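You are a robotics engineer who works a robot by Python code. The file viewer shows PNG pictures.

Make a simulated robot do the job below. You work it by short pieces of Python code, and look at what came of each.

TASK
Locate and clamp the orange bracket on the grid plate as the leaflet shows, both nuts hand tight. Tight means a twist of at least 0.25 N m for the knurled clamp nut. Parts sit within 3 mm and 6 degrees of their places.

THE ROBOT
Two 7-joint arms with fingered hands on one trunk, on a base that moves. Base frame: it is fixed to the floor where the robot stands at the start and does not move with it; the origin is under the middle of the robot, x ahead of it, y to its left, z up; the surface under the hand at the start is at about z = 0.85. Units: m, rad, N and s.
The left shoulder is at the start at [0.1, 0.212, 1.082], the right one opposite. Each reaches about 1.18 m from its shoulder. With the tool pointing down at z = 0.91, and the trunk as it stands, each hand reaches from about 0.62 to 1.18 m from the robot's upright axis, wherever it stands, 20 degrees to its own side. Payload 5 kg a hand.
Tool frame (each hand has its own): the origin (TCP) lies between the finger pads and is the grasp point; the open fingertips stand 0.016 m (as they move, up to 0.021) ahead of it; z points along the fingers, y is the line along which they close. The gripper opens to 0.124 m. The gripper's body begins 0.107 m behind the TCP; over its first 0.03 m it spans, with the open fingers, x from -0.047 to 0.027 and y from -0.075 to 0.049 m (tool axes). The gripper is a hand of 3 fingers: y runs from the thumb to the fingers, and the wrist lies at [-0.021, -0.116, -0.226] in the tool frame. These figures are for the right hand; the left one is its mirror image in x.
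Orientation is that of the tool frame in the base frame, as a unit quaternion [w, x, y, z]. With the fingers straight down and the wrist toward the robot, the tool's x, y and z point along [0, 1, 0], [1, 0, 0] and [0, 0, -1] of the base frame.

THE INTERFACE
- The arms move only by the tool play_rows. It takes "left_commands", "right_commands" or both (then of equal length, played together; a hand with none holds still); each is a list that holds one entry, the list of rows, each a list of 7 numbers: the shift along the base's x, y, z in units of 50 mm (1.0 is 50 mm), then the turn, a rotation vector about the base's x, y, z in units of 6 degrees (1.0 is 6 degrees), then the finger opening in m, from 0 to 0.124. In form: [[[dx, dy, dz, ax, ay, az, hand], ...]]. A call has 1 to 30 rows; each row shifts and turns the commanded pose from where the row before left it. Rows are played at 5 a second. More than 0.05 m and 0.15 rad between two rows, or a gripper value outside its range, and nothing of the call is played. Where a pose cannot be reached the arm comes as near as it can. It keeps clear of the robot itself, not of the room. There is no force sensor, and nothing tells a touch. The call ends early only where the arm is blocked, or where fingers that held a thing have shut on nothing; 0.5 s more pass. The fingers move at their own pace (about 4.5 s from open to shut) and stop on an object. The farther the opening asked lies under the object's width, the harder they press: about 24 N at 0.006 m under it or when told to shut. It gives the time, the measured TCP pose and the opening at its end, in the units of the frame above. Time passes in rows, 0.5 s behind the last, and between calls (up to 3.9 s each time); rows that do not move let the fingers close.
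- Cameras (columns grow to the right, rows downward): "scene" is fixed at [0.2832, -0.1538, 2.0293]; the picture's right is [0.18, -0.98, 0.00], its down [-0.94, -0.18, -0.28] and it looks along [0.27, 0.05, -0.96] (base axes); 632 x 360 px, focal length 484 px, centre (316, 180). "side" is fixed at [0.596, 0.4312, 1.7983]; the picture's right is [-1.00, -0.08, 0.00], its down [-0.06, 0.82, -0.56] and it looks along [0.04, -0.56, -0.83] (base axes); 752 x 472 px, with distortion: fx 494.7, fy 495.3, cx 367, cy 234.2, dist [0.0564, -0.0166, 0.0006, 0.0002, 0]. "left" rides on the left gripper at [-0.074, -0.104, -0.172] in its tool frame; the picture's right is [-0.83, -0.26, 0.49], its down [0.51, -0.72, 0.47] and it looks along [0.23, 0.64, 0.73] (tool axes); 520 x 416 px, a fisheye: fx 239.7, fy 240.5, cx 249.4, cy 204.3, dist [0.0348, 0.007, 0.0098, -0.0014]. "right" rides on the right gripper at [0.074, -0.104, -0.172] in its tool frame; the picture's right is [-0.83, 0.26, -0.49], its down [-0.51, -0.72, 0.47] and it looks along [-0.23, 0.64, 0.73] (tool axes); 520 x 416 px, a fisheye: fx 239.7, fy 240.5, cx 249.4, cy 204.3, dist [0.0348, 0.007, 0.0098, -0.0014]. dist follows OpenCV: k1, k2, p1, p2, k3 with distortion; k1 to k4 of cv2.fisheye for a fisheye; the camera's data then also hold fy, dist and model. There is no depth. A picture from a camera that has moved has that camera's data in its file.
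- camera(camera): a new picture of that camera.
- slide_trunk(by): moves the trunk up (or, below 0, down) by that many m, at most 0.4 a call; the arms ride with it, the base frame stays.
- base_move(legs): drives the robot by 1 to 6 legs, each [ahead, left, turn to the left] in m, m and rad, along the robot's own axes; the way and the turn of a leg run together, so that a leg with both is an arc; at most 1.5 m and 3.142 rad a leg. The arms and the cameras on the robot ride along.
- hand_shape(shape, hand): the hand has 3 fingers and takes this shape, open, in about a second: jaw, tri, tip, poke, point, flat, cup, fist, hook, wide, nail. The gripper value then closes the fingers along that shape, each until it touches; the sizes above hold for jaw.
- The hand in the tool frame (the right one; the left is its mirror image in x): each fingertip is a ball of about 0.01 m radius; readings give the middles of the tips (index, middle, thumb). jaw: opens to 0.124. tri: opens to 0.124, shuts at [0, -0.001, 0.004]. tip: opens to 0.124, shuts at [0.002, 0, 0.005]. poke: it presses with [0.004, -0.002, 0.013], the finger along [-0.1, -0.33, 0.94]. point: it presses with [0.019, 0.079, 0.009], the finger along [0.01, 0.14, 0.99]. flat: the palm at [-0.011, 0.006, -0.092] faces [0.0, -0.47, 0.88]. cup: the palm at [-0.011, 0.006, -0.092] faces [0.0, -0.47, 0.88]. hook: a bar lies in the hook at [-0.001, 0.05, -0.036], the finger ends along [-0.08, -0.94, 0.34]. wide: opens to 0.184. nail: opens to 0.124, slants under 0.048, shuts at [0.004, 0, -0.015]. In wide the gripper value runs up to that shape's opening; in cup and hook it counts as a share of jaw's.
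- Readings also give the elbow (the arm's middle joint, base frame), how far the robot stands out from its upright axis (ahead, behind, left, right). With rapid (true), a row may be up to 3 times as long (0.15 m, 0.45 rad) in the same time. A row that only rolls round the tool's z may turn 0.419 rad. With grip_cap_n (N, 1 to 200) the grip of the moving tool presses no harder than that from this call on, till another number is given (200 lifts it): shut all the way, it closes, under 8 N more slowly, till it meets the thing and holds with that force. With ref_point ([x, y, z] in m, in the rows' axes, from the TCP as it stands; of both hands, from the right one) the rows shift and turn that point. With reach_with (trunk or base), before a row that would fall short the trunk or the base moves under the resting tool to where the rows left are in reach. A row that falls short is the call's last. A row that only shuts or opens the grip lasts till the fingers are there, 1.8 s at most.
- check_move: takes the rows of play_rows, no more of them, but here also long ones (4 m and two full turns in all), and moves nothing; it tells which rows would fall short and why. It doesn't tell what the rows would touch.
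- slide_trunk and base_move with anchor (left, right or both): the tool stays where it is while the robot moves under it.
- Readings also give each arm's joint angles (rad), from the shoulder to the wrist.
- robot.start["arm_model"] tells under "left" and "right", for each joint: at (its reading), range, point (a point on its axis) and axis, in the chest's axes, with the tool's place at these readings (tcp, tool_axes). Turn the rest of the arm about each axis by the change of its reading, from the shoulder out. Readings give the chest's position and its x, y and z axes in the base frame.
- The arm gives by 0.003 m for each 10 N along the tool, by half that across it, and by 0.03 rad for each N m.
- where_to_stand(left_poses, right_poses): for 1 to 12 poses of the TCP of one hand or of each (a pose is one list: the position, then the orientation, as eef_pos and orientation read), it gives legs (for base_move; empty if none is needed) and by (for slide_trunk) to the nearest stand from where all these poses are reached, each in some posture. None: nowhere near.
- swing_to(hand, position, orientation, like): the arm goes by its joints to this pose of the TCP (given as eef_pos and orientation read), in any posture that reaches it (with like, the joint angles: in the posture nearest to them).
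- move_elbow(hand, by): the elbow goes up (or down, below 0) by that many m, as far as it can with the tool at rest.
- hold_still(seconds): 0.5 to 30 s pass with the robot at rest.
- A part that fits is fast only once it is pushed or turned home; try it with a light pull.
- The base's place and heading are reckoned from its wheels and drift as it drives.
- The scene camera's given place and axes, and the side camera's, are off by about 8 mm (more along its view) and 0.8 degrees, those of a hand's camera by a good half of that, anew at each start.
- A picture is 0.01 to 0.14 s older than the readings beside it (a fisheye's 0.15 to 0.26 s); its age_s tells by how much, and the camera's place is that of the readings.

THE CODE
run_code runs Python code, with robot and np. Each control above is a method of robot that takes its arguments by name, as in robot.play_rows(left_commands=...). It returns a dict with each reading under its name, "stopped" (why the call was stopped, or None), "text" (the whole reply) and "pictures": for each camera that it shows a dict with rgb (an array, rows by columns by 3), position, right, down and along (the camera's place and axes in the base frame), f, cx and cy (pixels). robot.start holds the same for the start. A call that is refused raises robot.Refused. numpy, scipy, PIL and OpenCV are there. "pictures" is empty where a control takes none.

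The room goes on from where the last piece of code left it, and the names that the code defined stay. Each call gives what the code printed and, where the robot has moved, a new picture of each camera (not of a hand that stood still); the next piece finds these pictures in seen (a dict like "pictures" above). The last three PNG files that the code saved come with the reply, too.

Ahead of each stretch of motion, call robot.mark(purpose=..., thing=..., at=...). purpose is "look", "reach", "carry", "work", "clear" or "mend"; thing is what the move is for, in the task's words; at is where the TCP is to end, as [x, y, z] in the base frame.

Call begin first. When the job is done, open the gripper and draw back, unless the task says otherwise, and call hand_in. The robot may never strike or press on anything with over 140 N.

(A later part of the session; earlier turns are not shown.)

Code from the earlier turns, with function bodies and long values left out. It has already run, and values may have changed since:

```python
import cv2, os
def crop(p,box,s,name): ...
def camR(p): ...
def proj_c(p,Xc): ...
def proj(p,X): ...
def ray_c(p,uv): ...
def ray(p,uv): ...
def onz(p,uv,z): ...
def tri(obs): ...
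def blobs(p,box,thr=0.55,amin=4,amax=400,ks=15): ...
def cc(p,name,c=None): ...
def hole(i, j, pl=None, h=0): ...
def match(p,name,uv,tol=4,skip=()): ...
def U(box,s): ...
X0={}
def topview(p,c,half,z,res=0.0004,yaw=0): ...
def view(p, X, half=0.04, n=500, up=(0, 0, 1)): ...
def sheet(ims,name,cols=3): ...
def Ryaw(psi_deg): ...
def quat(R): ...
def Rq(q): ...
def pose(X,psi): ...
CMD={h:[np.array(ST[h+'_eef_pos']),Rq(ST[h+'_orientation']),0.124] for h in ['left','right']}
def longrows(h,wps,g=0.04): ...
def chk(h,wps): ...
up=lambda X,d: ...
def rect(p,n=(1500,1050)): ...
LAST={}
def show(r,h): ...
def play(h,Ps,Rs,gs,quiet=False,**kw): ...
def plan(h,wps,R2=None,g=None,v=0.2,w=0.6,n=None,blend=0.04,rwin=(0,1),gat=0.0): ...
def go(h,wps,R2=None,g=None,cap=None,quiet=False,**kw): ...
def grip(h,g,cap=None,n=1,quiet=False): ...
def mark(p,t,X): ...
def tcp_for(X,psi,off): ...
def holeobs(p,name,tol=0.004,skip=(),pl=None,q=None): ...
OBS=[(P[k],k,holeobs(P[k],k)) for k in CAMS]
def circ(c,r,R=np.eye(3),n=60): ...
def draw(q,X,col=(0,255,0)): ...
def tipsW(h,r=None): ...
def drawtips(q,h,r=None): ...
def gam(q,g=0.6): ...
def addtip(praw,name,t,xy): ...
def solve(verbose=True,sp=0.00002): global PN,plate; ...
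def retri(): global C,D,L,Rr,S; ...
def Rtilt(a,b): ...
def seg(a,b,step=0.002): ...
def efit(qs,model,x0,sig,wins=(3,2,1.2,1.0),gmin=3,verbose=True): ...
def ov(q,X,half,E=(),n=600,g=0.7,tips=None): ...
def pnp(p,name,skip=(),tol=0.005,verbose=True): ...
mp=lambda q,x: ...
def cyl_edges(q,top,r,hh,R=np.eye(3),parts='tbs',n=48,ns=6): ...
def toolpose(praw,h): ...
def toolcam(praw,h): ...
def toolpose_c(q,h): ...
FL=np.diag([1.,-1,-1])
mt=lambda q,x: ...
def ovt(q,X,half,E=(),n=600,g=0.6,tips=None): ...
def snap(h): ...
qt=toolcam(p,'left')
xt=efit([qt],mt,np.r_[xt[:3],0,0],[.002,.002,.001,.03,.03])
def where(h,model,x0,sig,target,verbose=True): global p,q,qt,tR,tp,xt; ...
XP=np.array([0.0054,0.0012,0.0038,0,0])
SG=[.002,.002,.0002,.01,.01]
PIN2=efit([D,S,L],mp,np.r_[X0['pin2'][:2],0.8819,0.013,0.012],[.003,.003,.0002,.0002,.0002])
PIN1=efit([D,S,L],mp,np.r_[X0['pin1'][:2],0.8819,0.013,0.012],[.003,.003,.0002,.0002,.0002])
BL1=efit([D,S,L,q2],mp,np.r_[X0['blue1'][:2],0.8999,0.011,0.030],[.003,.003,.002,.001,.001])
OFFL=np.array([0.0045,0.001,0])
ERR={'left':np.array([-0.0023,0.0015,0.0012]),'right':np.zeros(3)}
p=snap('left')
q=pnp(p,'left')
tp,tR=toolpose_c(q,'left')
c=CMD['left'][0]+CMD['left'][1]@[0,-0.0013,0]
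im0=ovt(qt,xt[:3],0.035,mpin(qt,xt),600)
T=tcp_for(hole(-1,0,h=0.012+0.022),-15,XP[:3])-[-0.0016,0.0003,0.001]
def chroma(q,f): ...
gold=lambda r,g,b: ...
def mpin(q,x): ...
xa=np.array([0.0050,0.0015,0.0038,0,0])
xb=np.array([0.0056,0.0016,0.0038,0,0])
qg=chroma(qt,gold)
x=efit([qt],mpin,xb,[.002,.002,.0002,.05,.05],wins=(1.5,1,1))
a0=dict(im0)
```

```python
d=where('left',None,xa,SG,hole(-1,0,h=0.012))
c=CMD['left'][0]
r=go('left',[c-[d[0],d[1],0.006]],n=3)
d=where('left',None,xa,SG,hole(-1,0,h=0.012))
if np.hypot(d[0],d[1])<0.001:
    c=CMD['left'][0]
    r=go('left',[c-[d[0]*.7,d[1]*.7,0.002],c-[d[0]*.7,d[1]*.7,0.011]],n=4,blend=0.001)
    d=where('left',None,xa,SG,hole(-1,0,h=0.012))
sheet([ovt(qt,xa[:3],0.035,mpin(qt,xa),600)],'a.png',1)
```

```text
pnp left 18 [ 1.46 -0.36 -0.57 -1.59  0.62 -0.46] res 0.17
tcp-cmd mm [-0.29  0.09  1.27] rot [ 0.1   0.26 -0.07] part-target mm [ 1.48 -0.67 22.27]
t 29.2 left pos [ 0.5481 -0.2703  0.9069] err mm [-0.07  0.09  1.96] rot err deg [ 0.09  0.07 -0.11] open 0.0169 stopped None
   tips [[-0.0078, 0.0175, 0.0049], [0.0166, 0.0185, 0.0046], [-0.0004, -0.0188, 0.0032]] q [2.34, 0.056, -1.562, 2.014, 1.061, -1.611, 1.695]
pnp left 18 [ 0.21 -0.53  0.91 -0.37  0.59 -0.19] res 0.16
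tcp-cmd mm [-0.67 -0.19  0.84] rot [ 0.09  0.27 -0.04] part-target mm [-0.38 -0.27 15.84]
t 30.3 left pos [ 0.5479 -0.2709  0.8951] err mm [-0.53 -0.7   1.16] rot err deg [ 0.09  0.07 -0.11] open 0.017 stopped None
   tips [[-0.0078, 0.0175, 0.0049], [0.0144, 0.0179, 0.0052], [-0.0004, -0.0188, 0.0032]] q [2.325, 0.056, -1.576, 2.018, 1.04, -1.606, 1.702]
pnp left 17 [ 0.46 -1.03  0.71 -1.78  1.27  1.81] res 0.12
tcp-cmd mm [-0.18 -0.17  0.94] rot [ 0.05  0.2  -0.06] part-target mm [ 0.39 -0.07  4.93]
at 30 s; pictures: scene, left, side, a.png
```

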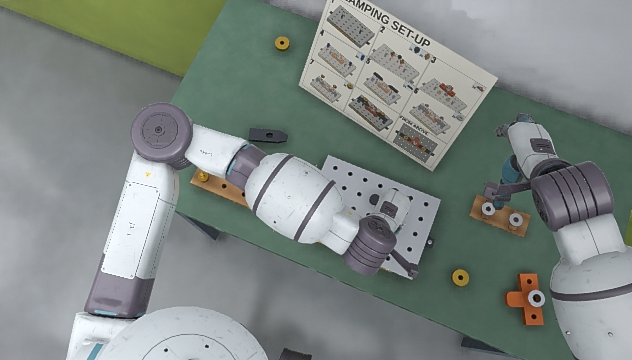

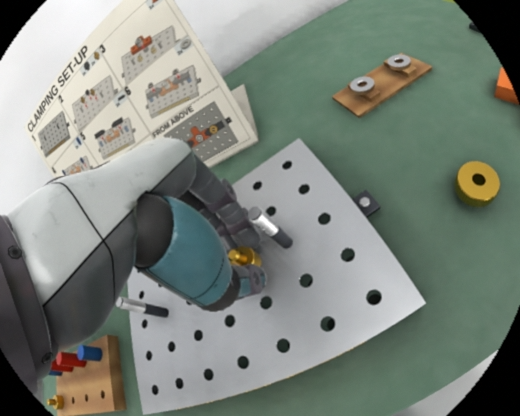

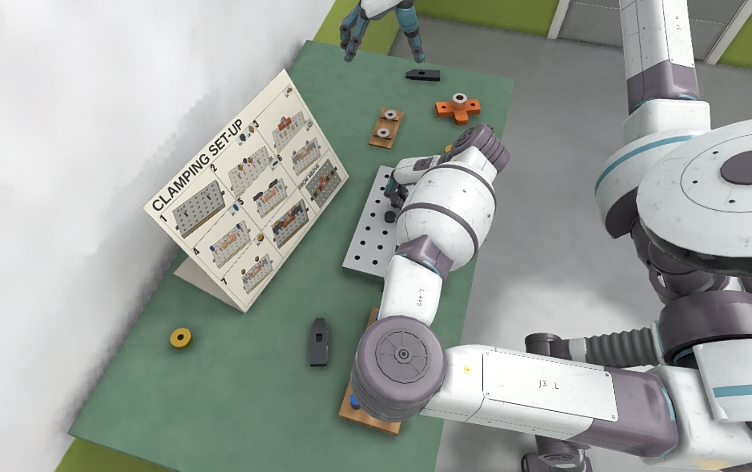

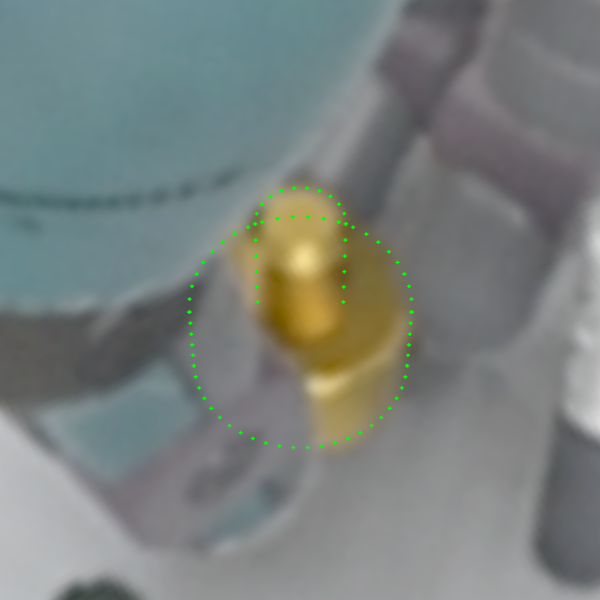

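```python
c=CMD['left'][0]
r=go('left',[c-[0.0002,0,0.0065]],n=3)
d=where('left',None,xa,SG,hole(-1,0,h=0.012))
assert d[2]<0.0015
c=CMD['left'][0]
mark('clear','locating pin',up(c,0.09))
r=play('left',[up(c,0.0015),up(c,0.003),up(c,0.004)],[CMD['left'][1]]*3,[0.036]*3)
T=tcp_for([PIN1[0],PIN1[1],0.8850],-80,[0.005,0.0012,0])-[-0.0018,0.0005,0.0012]
mark('reach','locating pin',T)
r=go('left',[[c[0],c[1],0.99],[T[0],T[1],0.99],up(T,0.028)],-80,0.036,v=0.28,rwin=(0.15,0.85),blend=0.04)
p=snap('left'); q=pnp(p,'left'); tp,tR=toolpose_c(q,'left')
mpw=lambda q,x: cyl_edges(q,x[:3]-[0,0,0.0005],0.013,0.011,parts='kbs')+cyl_edges(q,x[:3]+[0,0,0.0145],0.005,0.0145,parts='ks',n=24)
x1=efit([q],mpw,PIN1[:3],[.003,.003,1e-5]); print('pin in tool',tR.T@(x1[:3]-tp),'tcp-cmd',tp-CMD['left'][0])
qs=cc(snap('scene'),'scene'); qd=cc(snap('side'),'side')
sheet([ov(q,x1[:3],0.04,mpw(q,x1),600),ov(qd,hole(-1,0,h=.012),0.06,mpw(qd,hole(-1,0,h=.012)),600)],'a.png',2)
```

```text
t 31.3 left pos [ 0.5485 -0.2702  0.8904] err mm [ 0.27 -0.    2.96] rot err deg [ 0.09  0.07 -0.11] open 0.017 stopped None
   tips [[-0.0078, 0.0175, 0.0049], [0.0159, 0.019, 0.0044], [-0.0004, -0.0188, 0.0032]] q [2.32, 0.056, -1.58, 2.019, 1.033, -1.604, 1.702]
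pnp left 16 [ 0.02  0.27 -0.16 -0.22  0.76  0.72] res 0.13
tcp-cmd mm [-0.64  0.17  3.35] rot [-0.02  0.18 -0.06] part-target mm [-0.27  0.27  0.84]
t 32.4 left pos [ 0.5468 -0.269   0.8933] err mm [-1.43  1.2   1.86] rot err deg [ 0.09  0.07 -0.11] open 0.0344 stopped None
   tips [[-0.0086, 0.0266, 0.0047], [0.0157, 0.0276, 0.0035], [0.0004, -0.0283, 0.0037]] q [2.32, 0.056, -1.578, 2.021, 1.037, -1.607, 1.702]
t 36.4 left pos [0.5731 0.1925 0.9112] err mm [-0.67  1.15 -0.6 ] rot err deg [ 0.01 -0.11  0.21] open 0.0372 stopped None
   tips [[-0.0086, 0.0266, 0.0047], [0.0157, 0.0276, 0.0035], [-0.0001, -0.029, 0.0024]] q [2.014, 1.211, -1.22, 2.185, 1.89, -1.164, -0.459]
few holes 0
fit [0.5772 0.191  0.8819] sd [0.1  0.11 0.01] n [56]
pin in tool [0.0034 0.0012 0.0302] tcp-cmd [-0.0001  0.0002  0.0003]
at 36 s; pictures: scene, left, side, a.png
```

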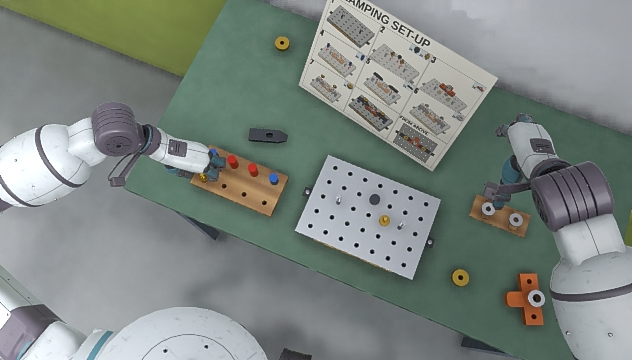

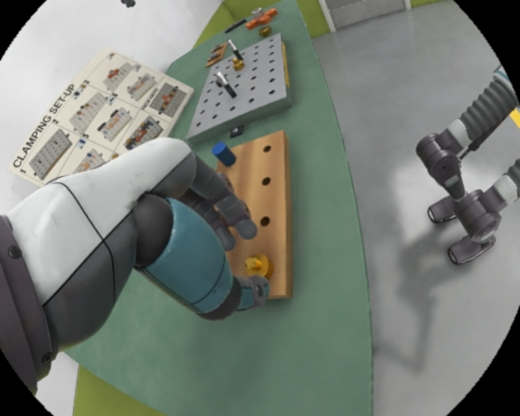

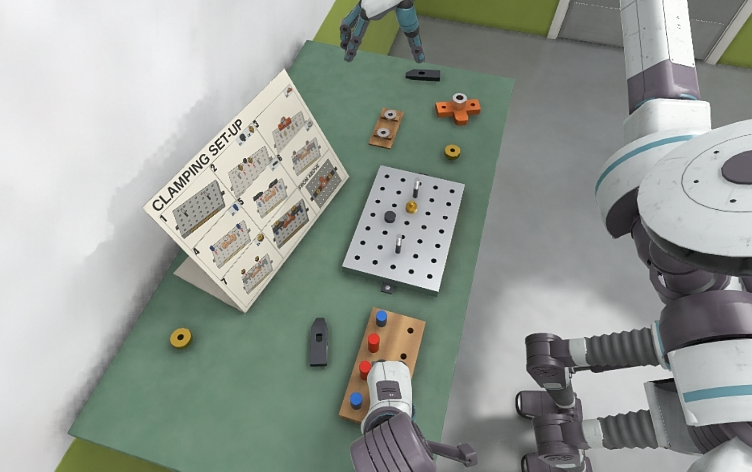

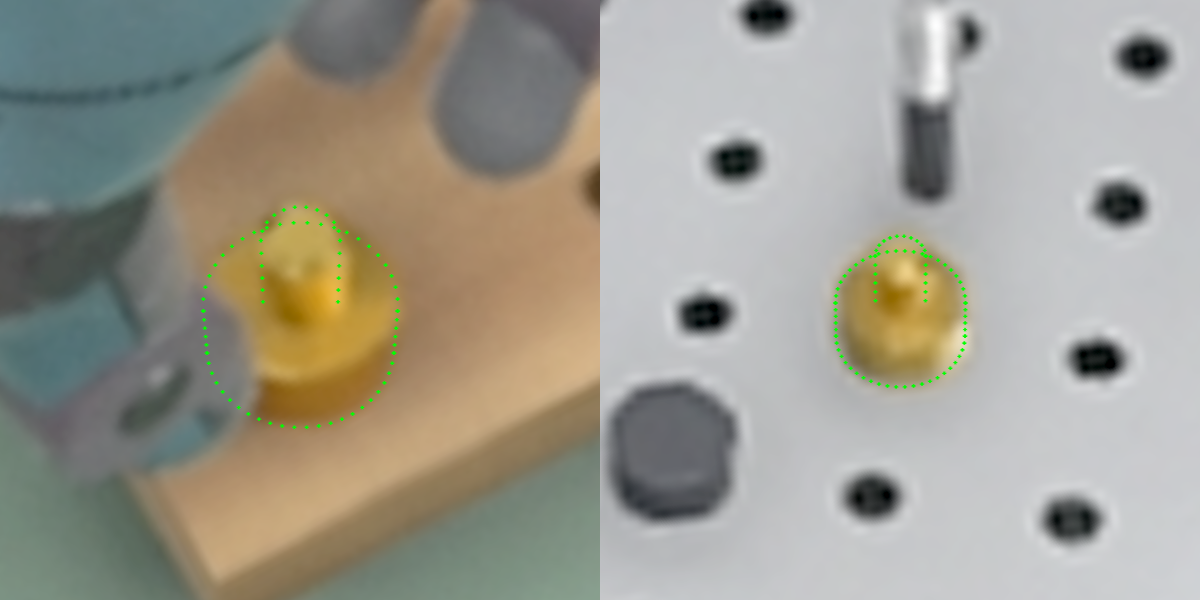

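```python
c=CMD['left'][0]; R=CMD['left'][1]
T=c+R@[0.0034-0.0048,0.0012-0.0012,0]; T[2]=0.8838
r=go('left',[up(T,0.018),T],n=5,blend=0.008)
p=snap('left'); qt=toolcam(p,'left')
x=efit([qt],mpin,xa,[.002,.002,.0002,.003,.003]); im0=ovt(qt,xa[:3],0.035,mpin(qt,x),600)
dd=x[:2]-[0.005,0.0012]; assert np.abs(dd).max()<0.003
c=CMD['left'][0]+R@[dd[0]*0.6,dd[1]*0.6,0]
r=play('left',[c]*4,[R]*4,[0.014]*4,grip_cap_n=14)
p=snap('left'); qt=toolcam(p,'left')
xb=efit([qt],mpin,xa,[.002,.002,.0002,.003,.003],wins=(2,1.2,1))
sheet([im0,ovt(qt,xa[:3],0.035,mpin(qt,xb),600)],'a.png',2)
```

```text
t 37.8 left pos [0.5724 0.1917 0.8855] err mm [0.01 0.6  1.7 ] rot err deg [-0.23 -0.02  0.21] open 0.0369 stopped None
   tips [[-0.0096, 0.0258, 0.0047], [0.0157, 0.0276, 0.0035], [-0.0001, -0.029, 0.0024]] q [2.002, 1.222, -1.267, 2.196, 1.866, -1.115, -0.478]
fit [ 0.0055  0.0016  0.0038 -0.001   0.0002] sd [0.13 0.15 0.19 2.88 2.9 ] n [68]
t 39.2 left pos [0.5717 0.1943 0.8843] err mm [-1.02  3.4   0.5 ] rot err deg [0.11 0.01 0.1 ] open 0.0299 stopped None
   tips [[-0.0091, 0.0184, 0.0026], [0.016, 0.0217, 0.0033], [0.0, -0.0248, 0.0028]] q [2.002, 1.223, -1.267, 2.196, 1.862, -1.119, -0.48]
fit [ 0.0056  0.0039  0.0038 -0.0004  0.0002] sd [0.13 0.18 0.2  2.92 2.87] n [55]
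at 39 s; pictures: scene, left, side, a.png
```

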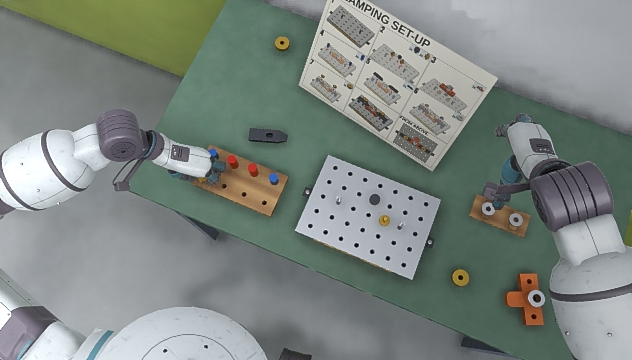

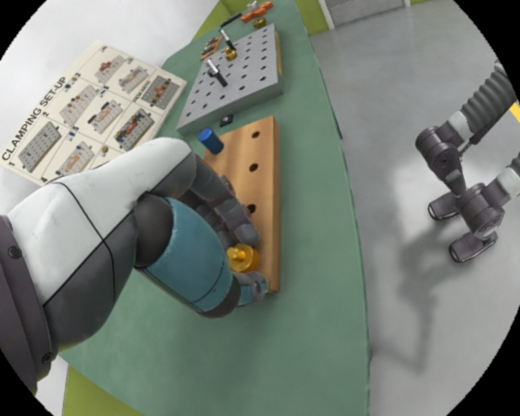

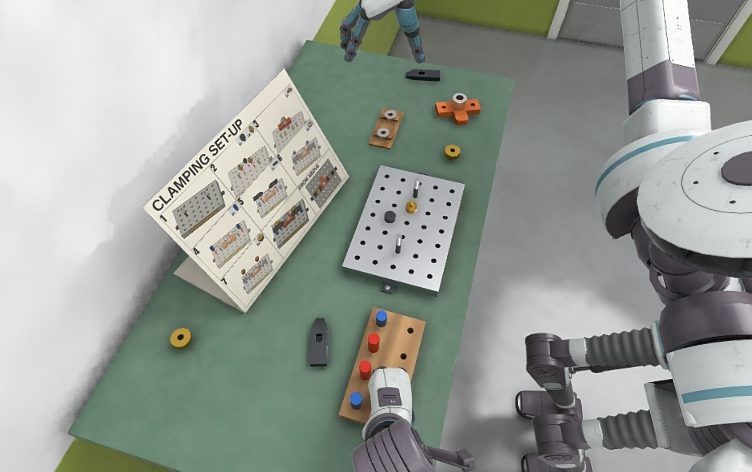

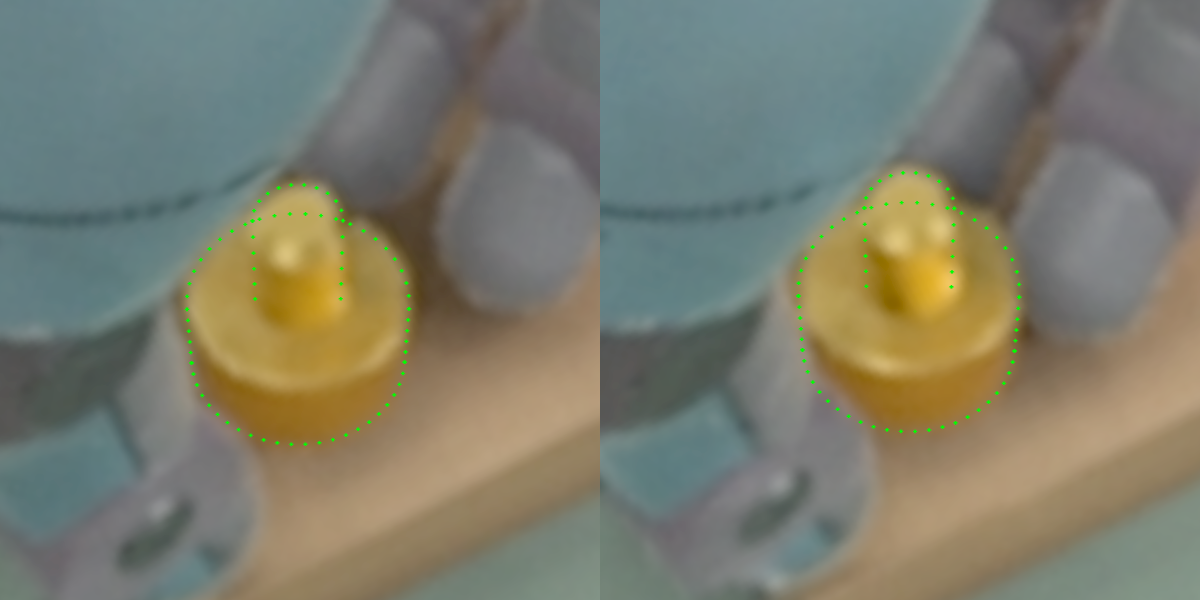

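```python
c=CMD['left'][0]
r=play('left',[up(c,0.0015),up(c,0.0025),up(c,0.0025),up(c,0.0025)],[R]*4,[0.014]*4)
p=snap('left'); qt=toolcam(p,'left')
xb=efit([qt],mpin,xa,[.002,.002,.0002,.003,.003],wins=(2,1.2,1))
sheet([ovt(qt,xa[:3],0.05,mpin(qt,xb),700)],'a.png',1)
```

```text
t 40.1 left pos [0.5715 0.1941 0.8845] err mm [-1.22  3.2  -1.8 ] rot err deg [0.11 0.01 0.1 ] open 0.0295 stopped None
   tips [[-0.0091, 0.0184, 0.0026], [0.016, 0.0217, 0.0033], [0.0009, -0.0253, 0.0025]] q [2.002, 1.223, -1.265, 2.197, 1.861, -1.122, -0.476]
fit [ 0.0055  0.0035  0.0038 -0.0005  0.    ] sd [0.14 0.18 0.19 2.93 2.86] n [57]
at 40 s; pictures: scene, side, a.png
```

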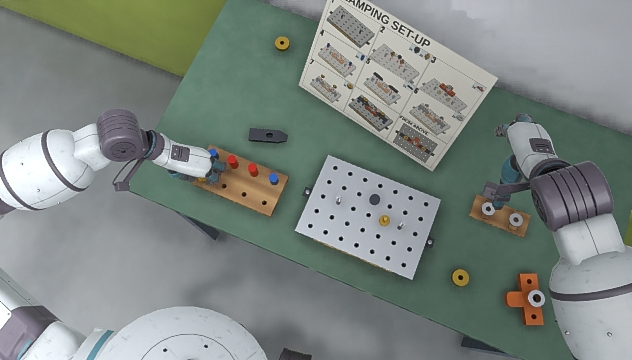

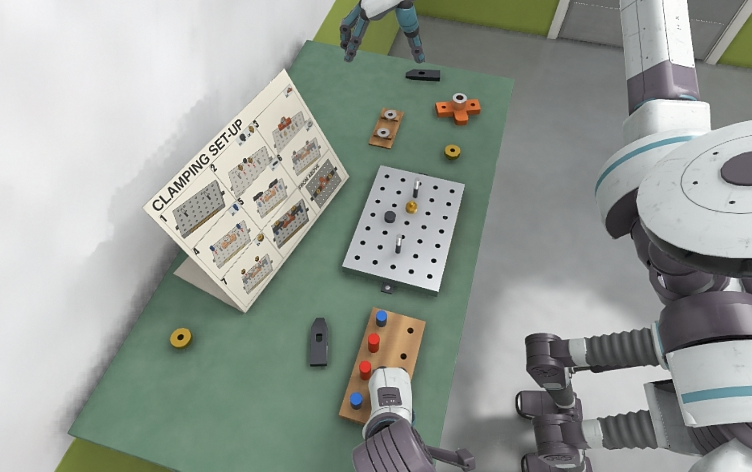

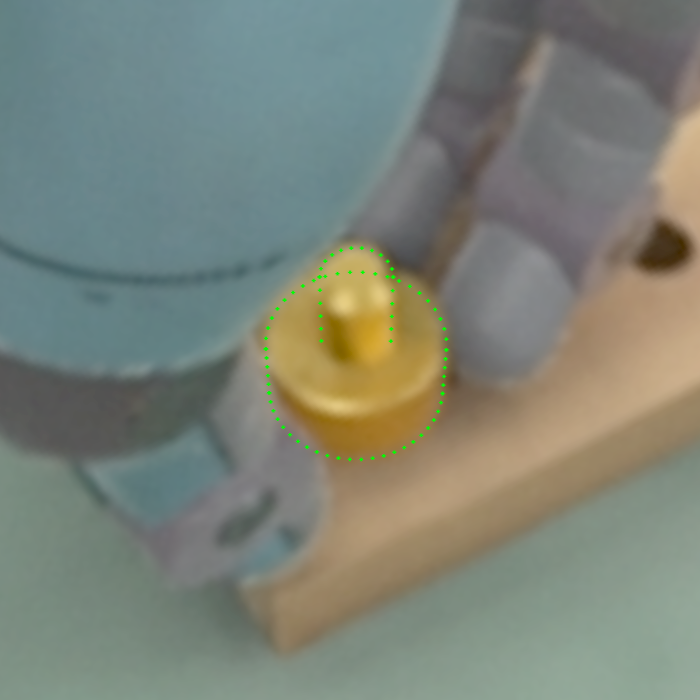

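```python
c=up(CMD['left'][0],0.0003)
mark('mend','locating pin',c)
r=play('left',[c]*2,[R]*2,[0.034]*2)
p=snap('left'); qt=toolcam(p,'left')
xb=efit([qt],mpin,xa+[0,0,0.0005,0,0],[.002,.002,.0002,.003,.003],wins=(2,1.2,1))
r=play('left',[c]*4,[R]*4,[0.014]*4)
p=snap('left'); qt=toolcam(p,'left')
xb=efit([qt],mpin,xa+[0,0,0.0005,0,0],[.002,.002,.0002,.003,.003],wins=(2,1.2,1))
sheet([ovt(qt,xa[:3],0.05,mpin(qt,xb),700)],'a.png',1)
```

```text
t 41.2 left pos [0.5718 0.1911 0.8877] err mm [-0.92  0.2   1.1 ] rot err deg [0.  0.  0.1] open 0.035 stopped None
   tips [[-0.0087, 0.0258, 0.0046], [0.0153, 0.0259, 0.0055], [0.0007, -0.0279, 0.0037]] q [2.004, 1.218, -1.264, 2.197, 1.862, -1.121, -0.471]
fit [ 0.006  -0.      0.0044 -0.0006  0.0004] sd [0.14 0.17 0.2  2.96 2.94] n [54]
t 42.9 left pos [0.5717 0.1911 0.8878] err mm [-1.02  0.2   1.2 ] rot err deg [ 0.01 -0.11  0.21] open 0.0196 stopped None
   tips [[-0.0092, 0.0158, 0.0045], [0.0162, 0.0189, 0.0053], [-0.0005, -0.019, 0.0039]] q [2.004, 1.22, -1.264, 2.197, 1.862, -1.121, -0.471]
fit [0.0057 0.0012 0.0043 0.0005 0.0014] sd [0.15 0.19 0.2  2.94 2.86] n [56]
at 43 s; pictures: scene, left, side, a.png
```

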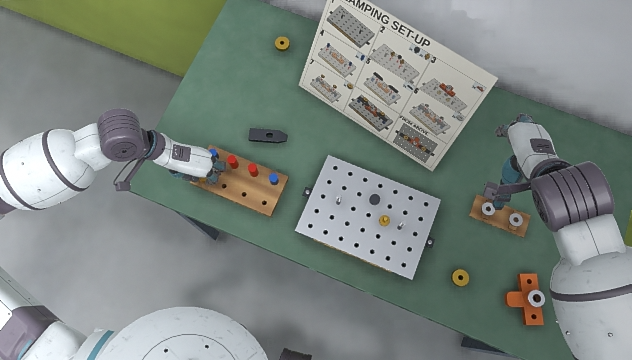

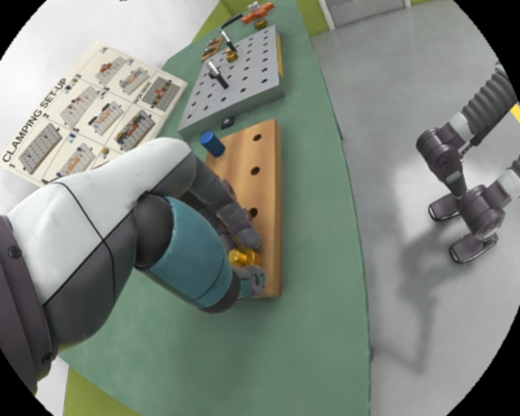

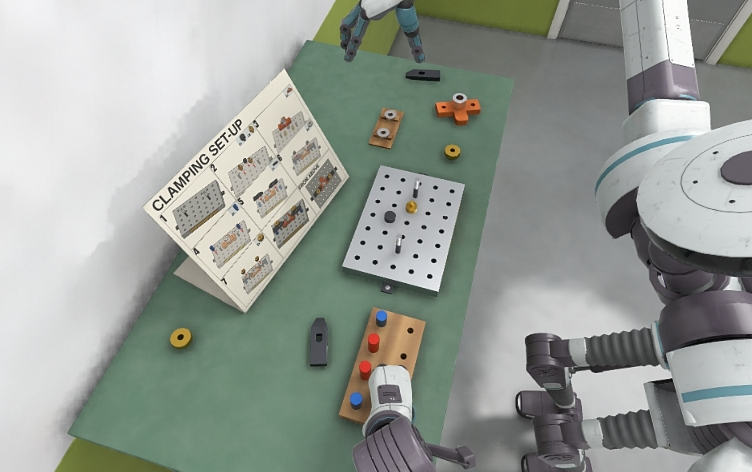

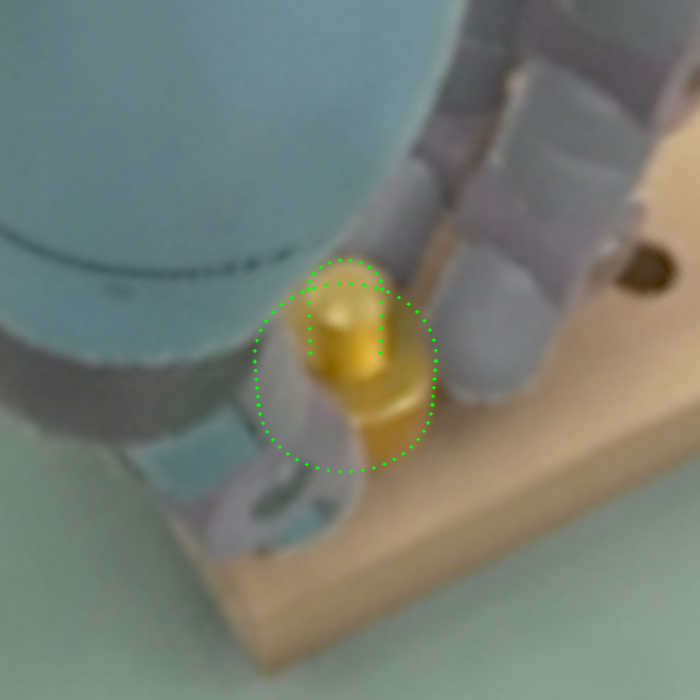

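```python
xa2=np.array([0.006,0.0017,0.0053,0,0])
xb=efit([qt],mpin,xa2,[.002,.002,.0001,.003,.003],wins=(2,1.2,1)); im0=ovt(qt,xa2[:3],0.035,mpin(qt,xb),600)
mark('carry','locating pin',hole(1,0,h=0.017))
c=CMD['left'][0]
r=go('left',[up(c,0.025)],n=4)
assert LAST['left_opening']>0.016
T=tcp_for(hole(1,0,h=0.012+0.021),-15,xb[:3])-[-0.0005,0.0001,0.001]
r=go('left',[[c[0],c[1],0.99],[T[0],T[1],0.99],T],-15,v=0.25,rwin=(0.15,0.75),blend=0.03)
d=where('left',mpin,xb,[.001,.001,.0001,.02,.02],hole(1,0,h=0.012))
sheet([im0,ovt(qt,xa2[:3],0.035,mpin(qt,xb),600)],'a.png',2)
```

```text
fit [0.0061 0.0018 0.0053 0.0004 0.0011] sd [0.12 0.15 0.1  2.94 2.87] n [55]
t 44.2 left pos [0.5728 0.1921 0.911 ] err mm [ 0.08  1.2  -0.6 ] rot err deg [ 0.01 -0.11  0.21] open 0.0178 stopped None
   tips [[-0.009, 0.0152, 0.0039], [0.0165, 0.0184, 0.0048], [-0.0005, -0.019, 0.0039]] q [2.03, 1.211, -1.234, 2.19, 1.894, -1.159, -0.456]
t 48.5 left pos [ 0.5633 -0.1925  0.9117] err mm [-1.24  0.65  0.26] rot err deg [ 0.07 -0.09  0.14] open 0.0177 stopped None
   tips [[-0.009, 0.0152, 0.0039], [0.0147, 0.0175, 0.0052], [-0.0005, -0.019, 0.0039]] q [2.32, 0.23, -1.541, 2.138, 1.051, -1.607, 1.639]
fit [ 0.0058  0.0011  0.0053 -0.0124 -0.0216] sd [ 0.11  0.13  0.1  10.22  9.85] n [52]
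pnp left 22 [-0.31  0.12  0.18 -1.66  0.44  1.63] res 0.19
tcp-cmd mm [-0.62  0.7  -0.29] rot [0.   0.11 0.15] part-target mm [-0.9   0.51 19.7 ]
at 49 s; pictures: scene, left, side, a.png
```

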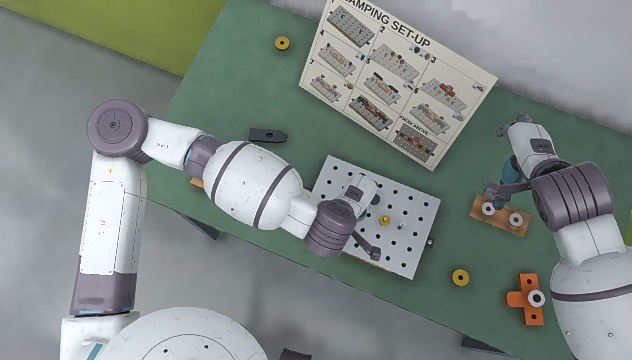

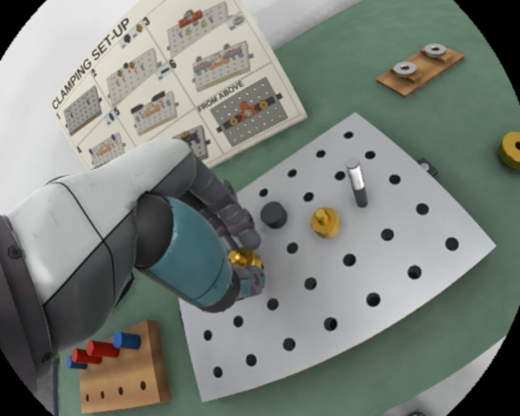

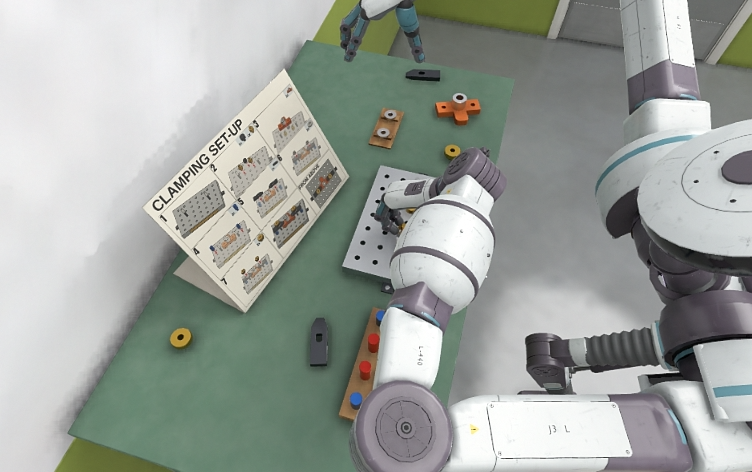

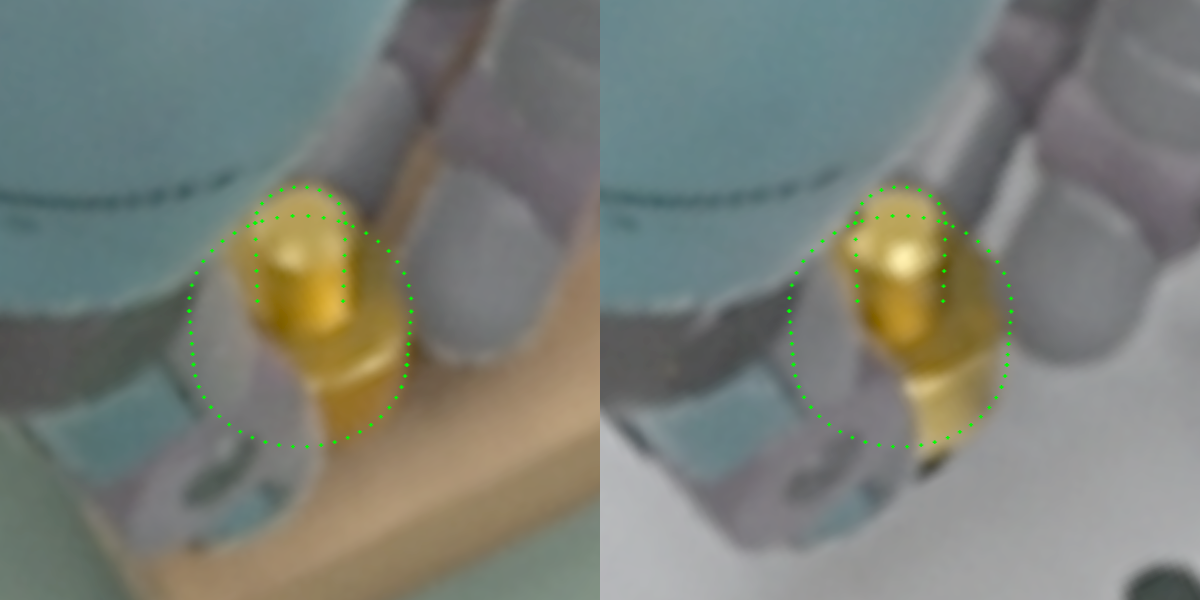

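```python
x=efit([q],mp,np.r_[hole(0,1,h=.012),.013,.012],[.0003,.0003,.003,1e-5,1e-5]); print('pad',(x[:3]-hole(0,1,h=.012))*1e3); imA=ov(q,x[:3],0.03,mp(q,np.r_[hole(0,1,h=.012),.013,.012]),500)
x=efit([q],mpw,hole(-1,0,h=.012),[.0003,.0003,.003]); print('pin',(x[:3]-hole(-1,0,h=.012))*1e3); imB=ov(q,x[:3],0.03,mpw(q,hole(-1,0,h=.012)),500)
xb=np.array([0.0059,0.0014,0.0053,0,0]); TG=hole(1,0,h=0.012)
d=where('left',None,xb,SG,TG)
c=CMD['left'][0]
r=go('left',[c-[d[0],d[1],0.005]],n=2)
d=where('left',None,xb,SG,TG)
if np.hypot(d[0],d[1])<0.001:
    c=CMD['left'][0]
    r=go('left',[c-[d[0]*.7,d[1]*.7,0.002],c-[d[0]*.7,d[1]*.7,0.011]],n=4,blend=0.001)
    d=where('left',None,xb,SG,TG)
sheet([imA,imB,ovt(qt,xb[:3],0.035,mpin(qt,xb),500)],'a.png',3)
```

```text
fit [ 0.5984 -0.2348  0.8867  0.013   0.012 ] sd [0.26 0.07 0.36 0.01 0.01] n [77]
pad [0.3121 0.2704 0.5932]
fit [ 0.5507 -0.2656  0.8874] sd [0.25 0.09 0.46] n [65]
pin [0.0778 0.2733 1.2399]
pnp left 22 [-0.31  0.12  0.18 -1.65  0.44  1.63] res 0.18
tcp-cmd mm [-0.62  0.7  -0.29] rot [0.   0.11 0.15] part-target mm [-0.56  0.52 19.71]
t 49.5 left pos [ 0.5644 -0.1926  0.9066] err mm [-0.7   1.07  0.16] rot err deg [ 0.14 -0.18  0.05] open 0.0194 stopped None
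   tips [[-0.0079, 0.015, 0.0034], [0.0156, 0.0179, 0.0047], [-0.0005, -0.019, 0.0039]] q [2.314, 0.23, -1.546, 2.138, 1.044, -1.607, 1.642]
pnp left 22 [ 1.53  0.55 -1.15 -1.24  0.33  1.02] res 0.15
tcp-cmd mm [-1.33 -0.22 -0.05] rot [0.01 0.12 0.14] part-target mm [-0.71 -0.91 14.94]
at 49 s; pictures: scene, left, side, a.png
```

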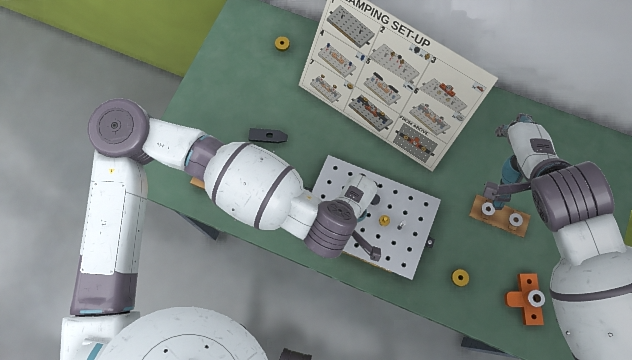

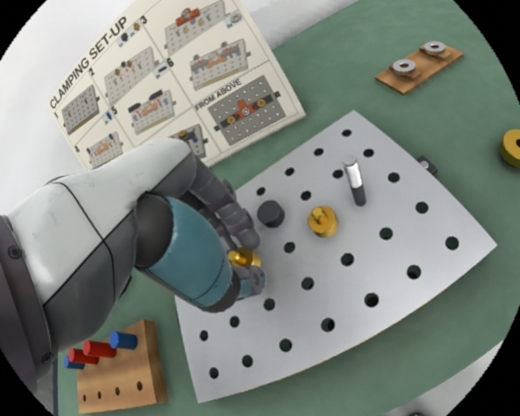

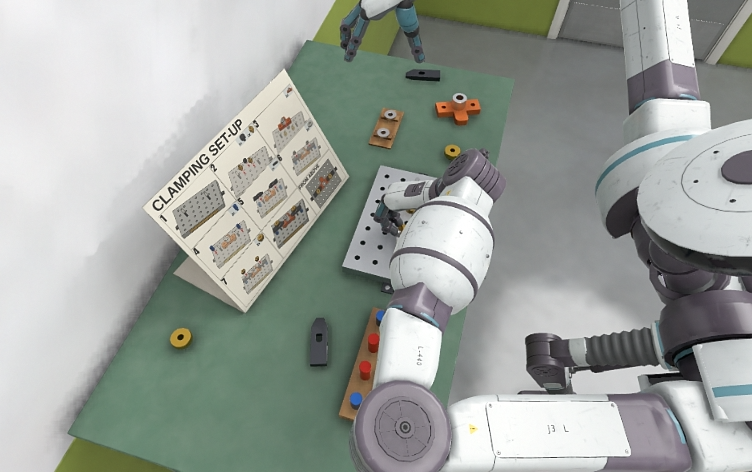

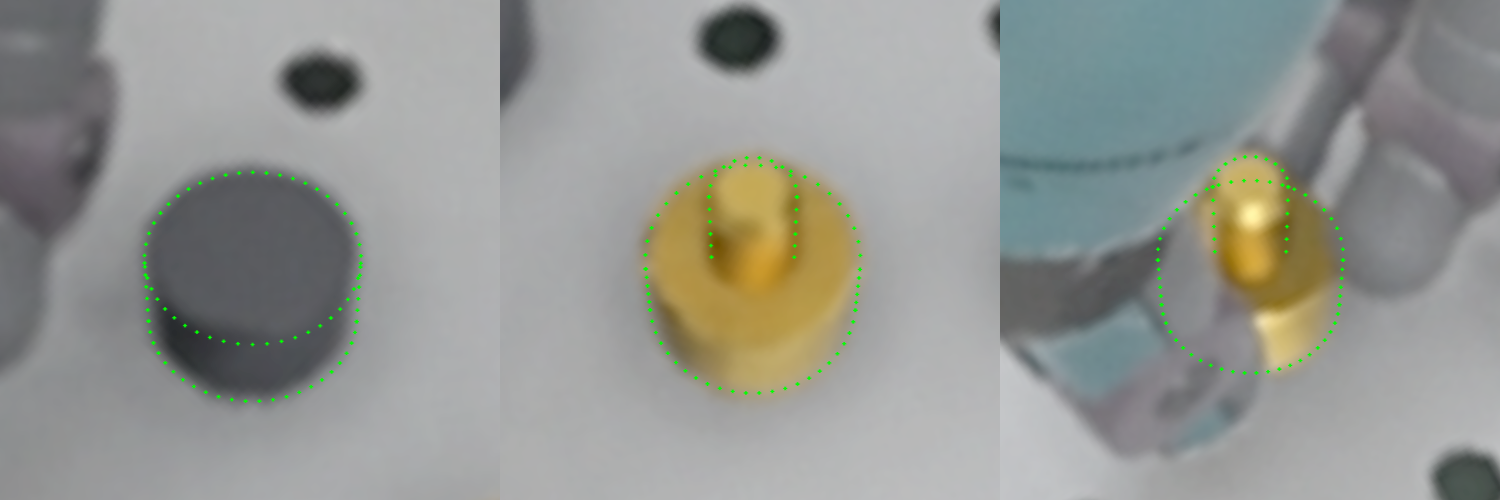

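```python
c=CMD['left'][0]; R=CMD['left'][1]
c2=c-[d[0],d[1],0]
r=play('left',[up(c2,-0.0005),up(c2,-0.002),up(c2,-0.005),up(c2,-0.008),up(c2,-0.010)],[R]*5,[0.014]*5)
d=where('left',None,xb,SG,TG)
sheet([ovt(qt,xb[:3],0.035,mpin(qt,xb),500)],'a.png',1)
```

```text
t 51.0 left pos [ 0.5652 -0.193   0.8977] err mm [-0.61 -0.24  1.26] rot err deg [ 0.07 -0.09  0.14] open 0.0191 stopped None
   tips [[-0.0079, 0.015, 0.0034], [0.0156, 0.0179, 0.0047], [-0.0005, -0.019, 0.0039]] q [2.3, 0.232, -1.557, 2.142, 1.025, -1.602, 1.644]
pnp left 21 [ 0.56  0.74  0.22 -1.02  0.33  1.61] res 0.17
tcp-cmd mm [-0.65  0.54  0.47] rot [-0.01  0.09  0.1 ] part-target mm [0.69 0.75 5.46]
at 51 s; pictures: scene, left, side, a.png
```

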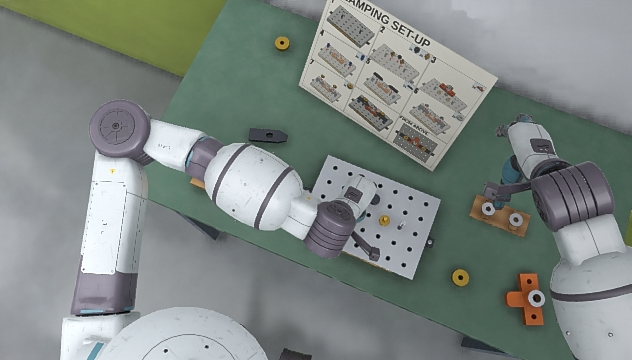

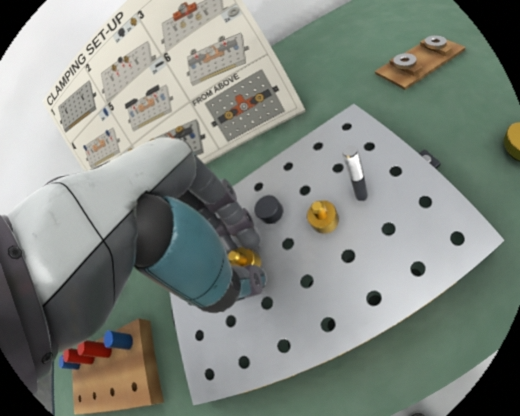

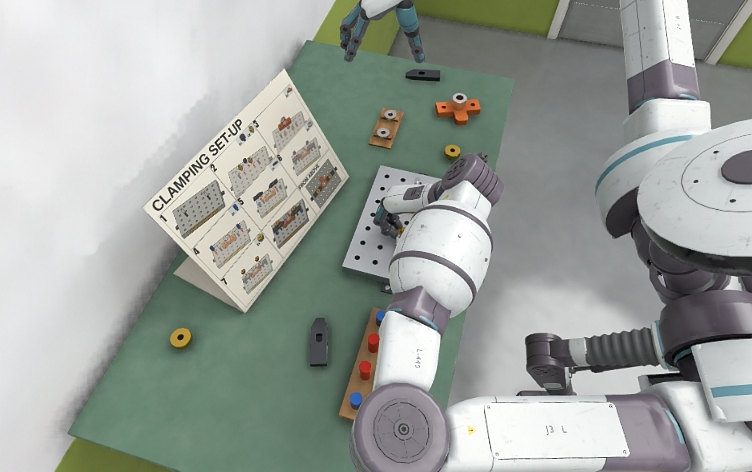

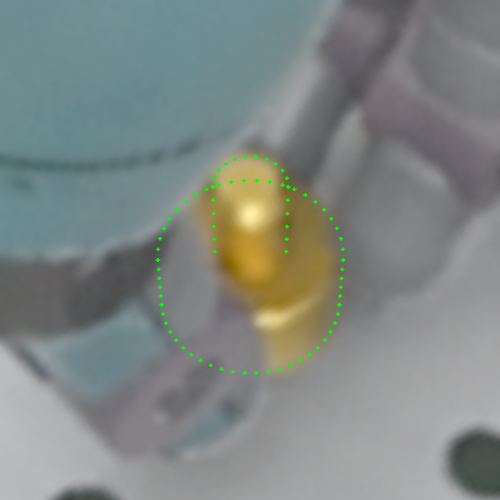

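```python
c=CMD['left'][0]
r=go('left',[c-[0.0005,0.0005,0.0065]],n=3)
d=where('left',None,xb,SG,TG)
assert d[2]<0.0015
OBS.append((p,'left',q['m']))
c=CMD['left'][0]
mark('clear','locating pin',up(c,0.09))
r=play('left',[up(c,0.001),up(c,0.002),up(c,0.004)],[CMD['left'][1]]*3,[0.034]*3)
T=tcp_for([BL1[0],BL1[1],0.895],-15,[0.0045,0.0012,0])-[-0.0008,0.0005,0.001]
mark('reach','blue heel post',T)
r=go('left',[[c[0],c[1],0.99],[T[0],T[1],0.99],up(T,0.04)],-15,0.034,v=0.28,blend=0.03)
V3={k:snap(k) for k in ['scene','side','left']}
qs=pnp(V3['scene'],'scene'); qd=pnp(V3['side'],'side'); qs=cc(V3['scene'],'scene'); qd=cc(V3['side'],'side')
def frame(x):
    c,s=np.cos(x[3]),np.sin(x[3]); R=np.array([[c,-s,0],[s,c,0],[0,0,1]]); return R
def poly(Pts,o,R,ns,closed=True):
    W=np.array(Pts)@R.T+o
    return [seg(W[i],W[(i+1)%len(W)],ns[i]) for i in range(len(ns)) if ns[i]>0]
# bracket: origin on the top face under the boss, local x = tongue direction
def brk(q,o,R,dm):
    Lh,Wh,tw,tl,rb,hb,rh=dm
    E=poly([[-Wh,-Lh,0],[Wh,-Lh,0],[Wh,-0.024,0],[0.024,-tw,0],[tl-0.008,-tw,0],[tl,-tw+0.008,0],[tl,tw-0.008,0],[tl-0.008,tw,0],[0.024,tw,0],[Wh,0.024,0],[Wh,Lh,0],[-Wh,Lh,0],[-Wh,0.024,0],[-Wh,-0.024,0]],o,R,[12,12,0,8,0,6,0,8,0,12,12,12,0,12])
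    for s in(-1,1): E+=cyl_edges(q,o+R@[0,0.04*s,0],rh,0,R,'t',n=20)
    E+=cyl_edges(q,o+R@[0,0,hb],rb,0,R,'t',n=40)
    return E
mb=lambda q,x: brk(q,x[:3],frame(x),x[4:])
o=(X0['brH1']+X0['brH2'])/2
BR=efit([qs,qd],mb,np.r_[o,np.radians(101.6),0.058,0.02,0.017,0.055,0.018,0.028,0.0055],[.002]*3+[.03]+[.002]*7); print(np.degrees(BR[3]))
sheet([ov(qs,BR[:3],0.075,mb(qs,BR),600),ov(qd,BR[:3],0.075,mb(qd,BR),600),ov(qd,hole(0,0),0.1,(),600),ov(qs,hole(0,0),0.1,(),600)],'a.png',2)
```

```text
t 52.0 left pos [ 0.5666 -0.1917  0.8927] err mm [1.29 1.56 2.76] rot err deg [-0.02 -0.16  0.05] open 0.0182 stopped None
   tips [[-0.0089, 0.0152, 0.0036], [0.0156, 0.0177, 0.0052], [-0.0005, -0.019, 0.0039]] q [2.293, 0.23, -1.564, 2.142, 1.012, -1.6, 1.648]
pnp left 20 [ 1.18 -0.03 -0.45 -1.57 -0.17  0.34] res 0.13
tcp-cmd mm [-0.33  0.48  1.73] rot [-0.01  0.04  0.13] part-target mm [0.51 0.19 0.23]
t 53.0 left pos [ 0.5632 -0.1931  0.8944] err mm [-2.11  0.16  0.46] rot err deg [ 0.14 -0.18  0.05] open 0.0325 stopped None
   tips [[-0.0089, 0.0251, 0.0045], [0.0164, 0.0266, 0.0045], [0.0, -0.0272, 0.0032]] q [2.295, 0.23, -1.56, 2.142, 1.018, -1.602, 1.646]
t 56.4 left pos [0.6324 0.1753 0.9339] err mm [-1.68  1.08 -0.1 ] rot err deg [ 0.07 -0.09  0.14] open 0.0339 stopped None
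   tips [[-0.0082, 0.0259, 0.0052], [0.0161, 0.027, 0.0052], [0.0002, -0.0279, 0.0035]] q [2.238, 1.108, -1.407, 2.32, 1.182, -1.332, 0.991]
pnp scene 30 [-0.08  0.04 -0.05  0.03  0.06 -0.07] res 0.1
pnp side 29 [ 0.21  0.01 -0.27 -0.02 -0.2  -0.08] res 0.12
fit [ 0.4345 -0.6314  0.8669  1.7692  0.058   0.0201  0.0171  0.0571  0.019   0.0268  0.0056] sd [0.07 0.14 0.2  1.78 0.11 0.1  0.16 0.29 0.1  0.23 0.1 ] n [174, 174]
101.36532109120154
at 56 s; pictures: scene, left, side, a.png
```

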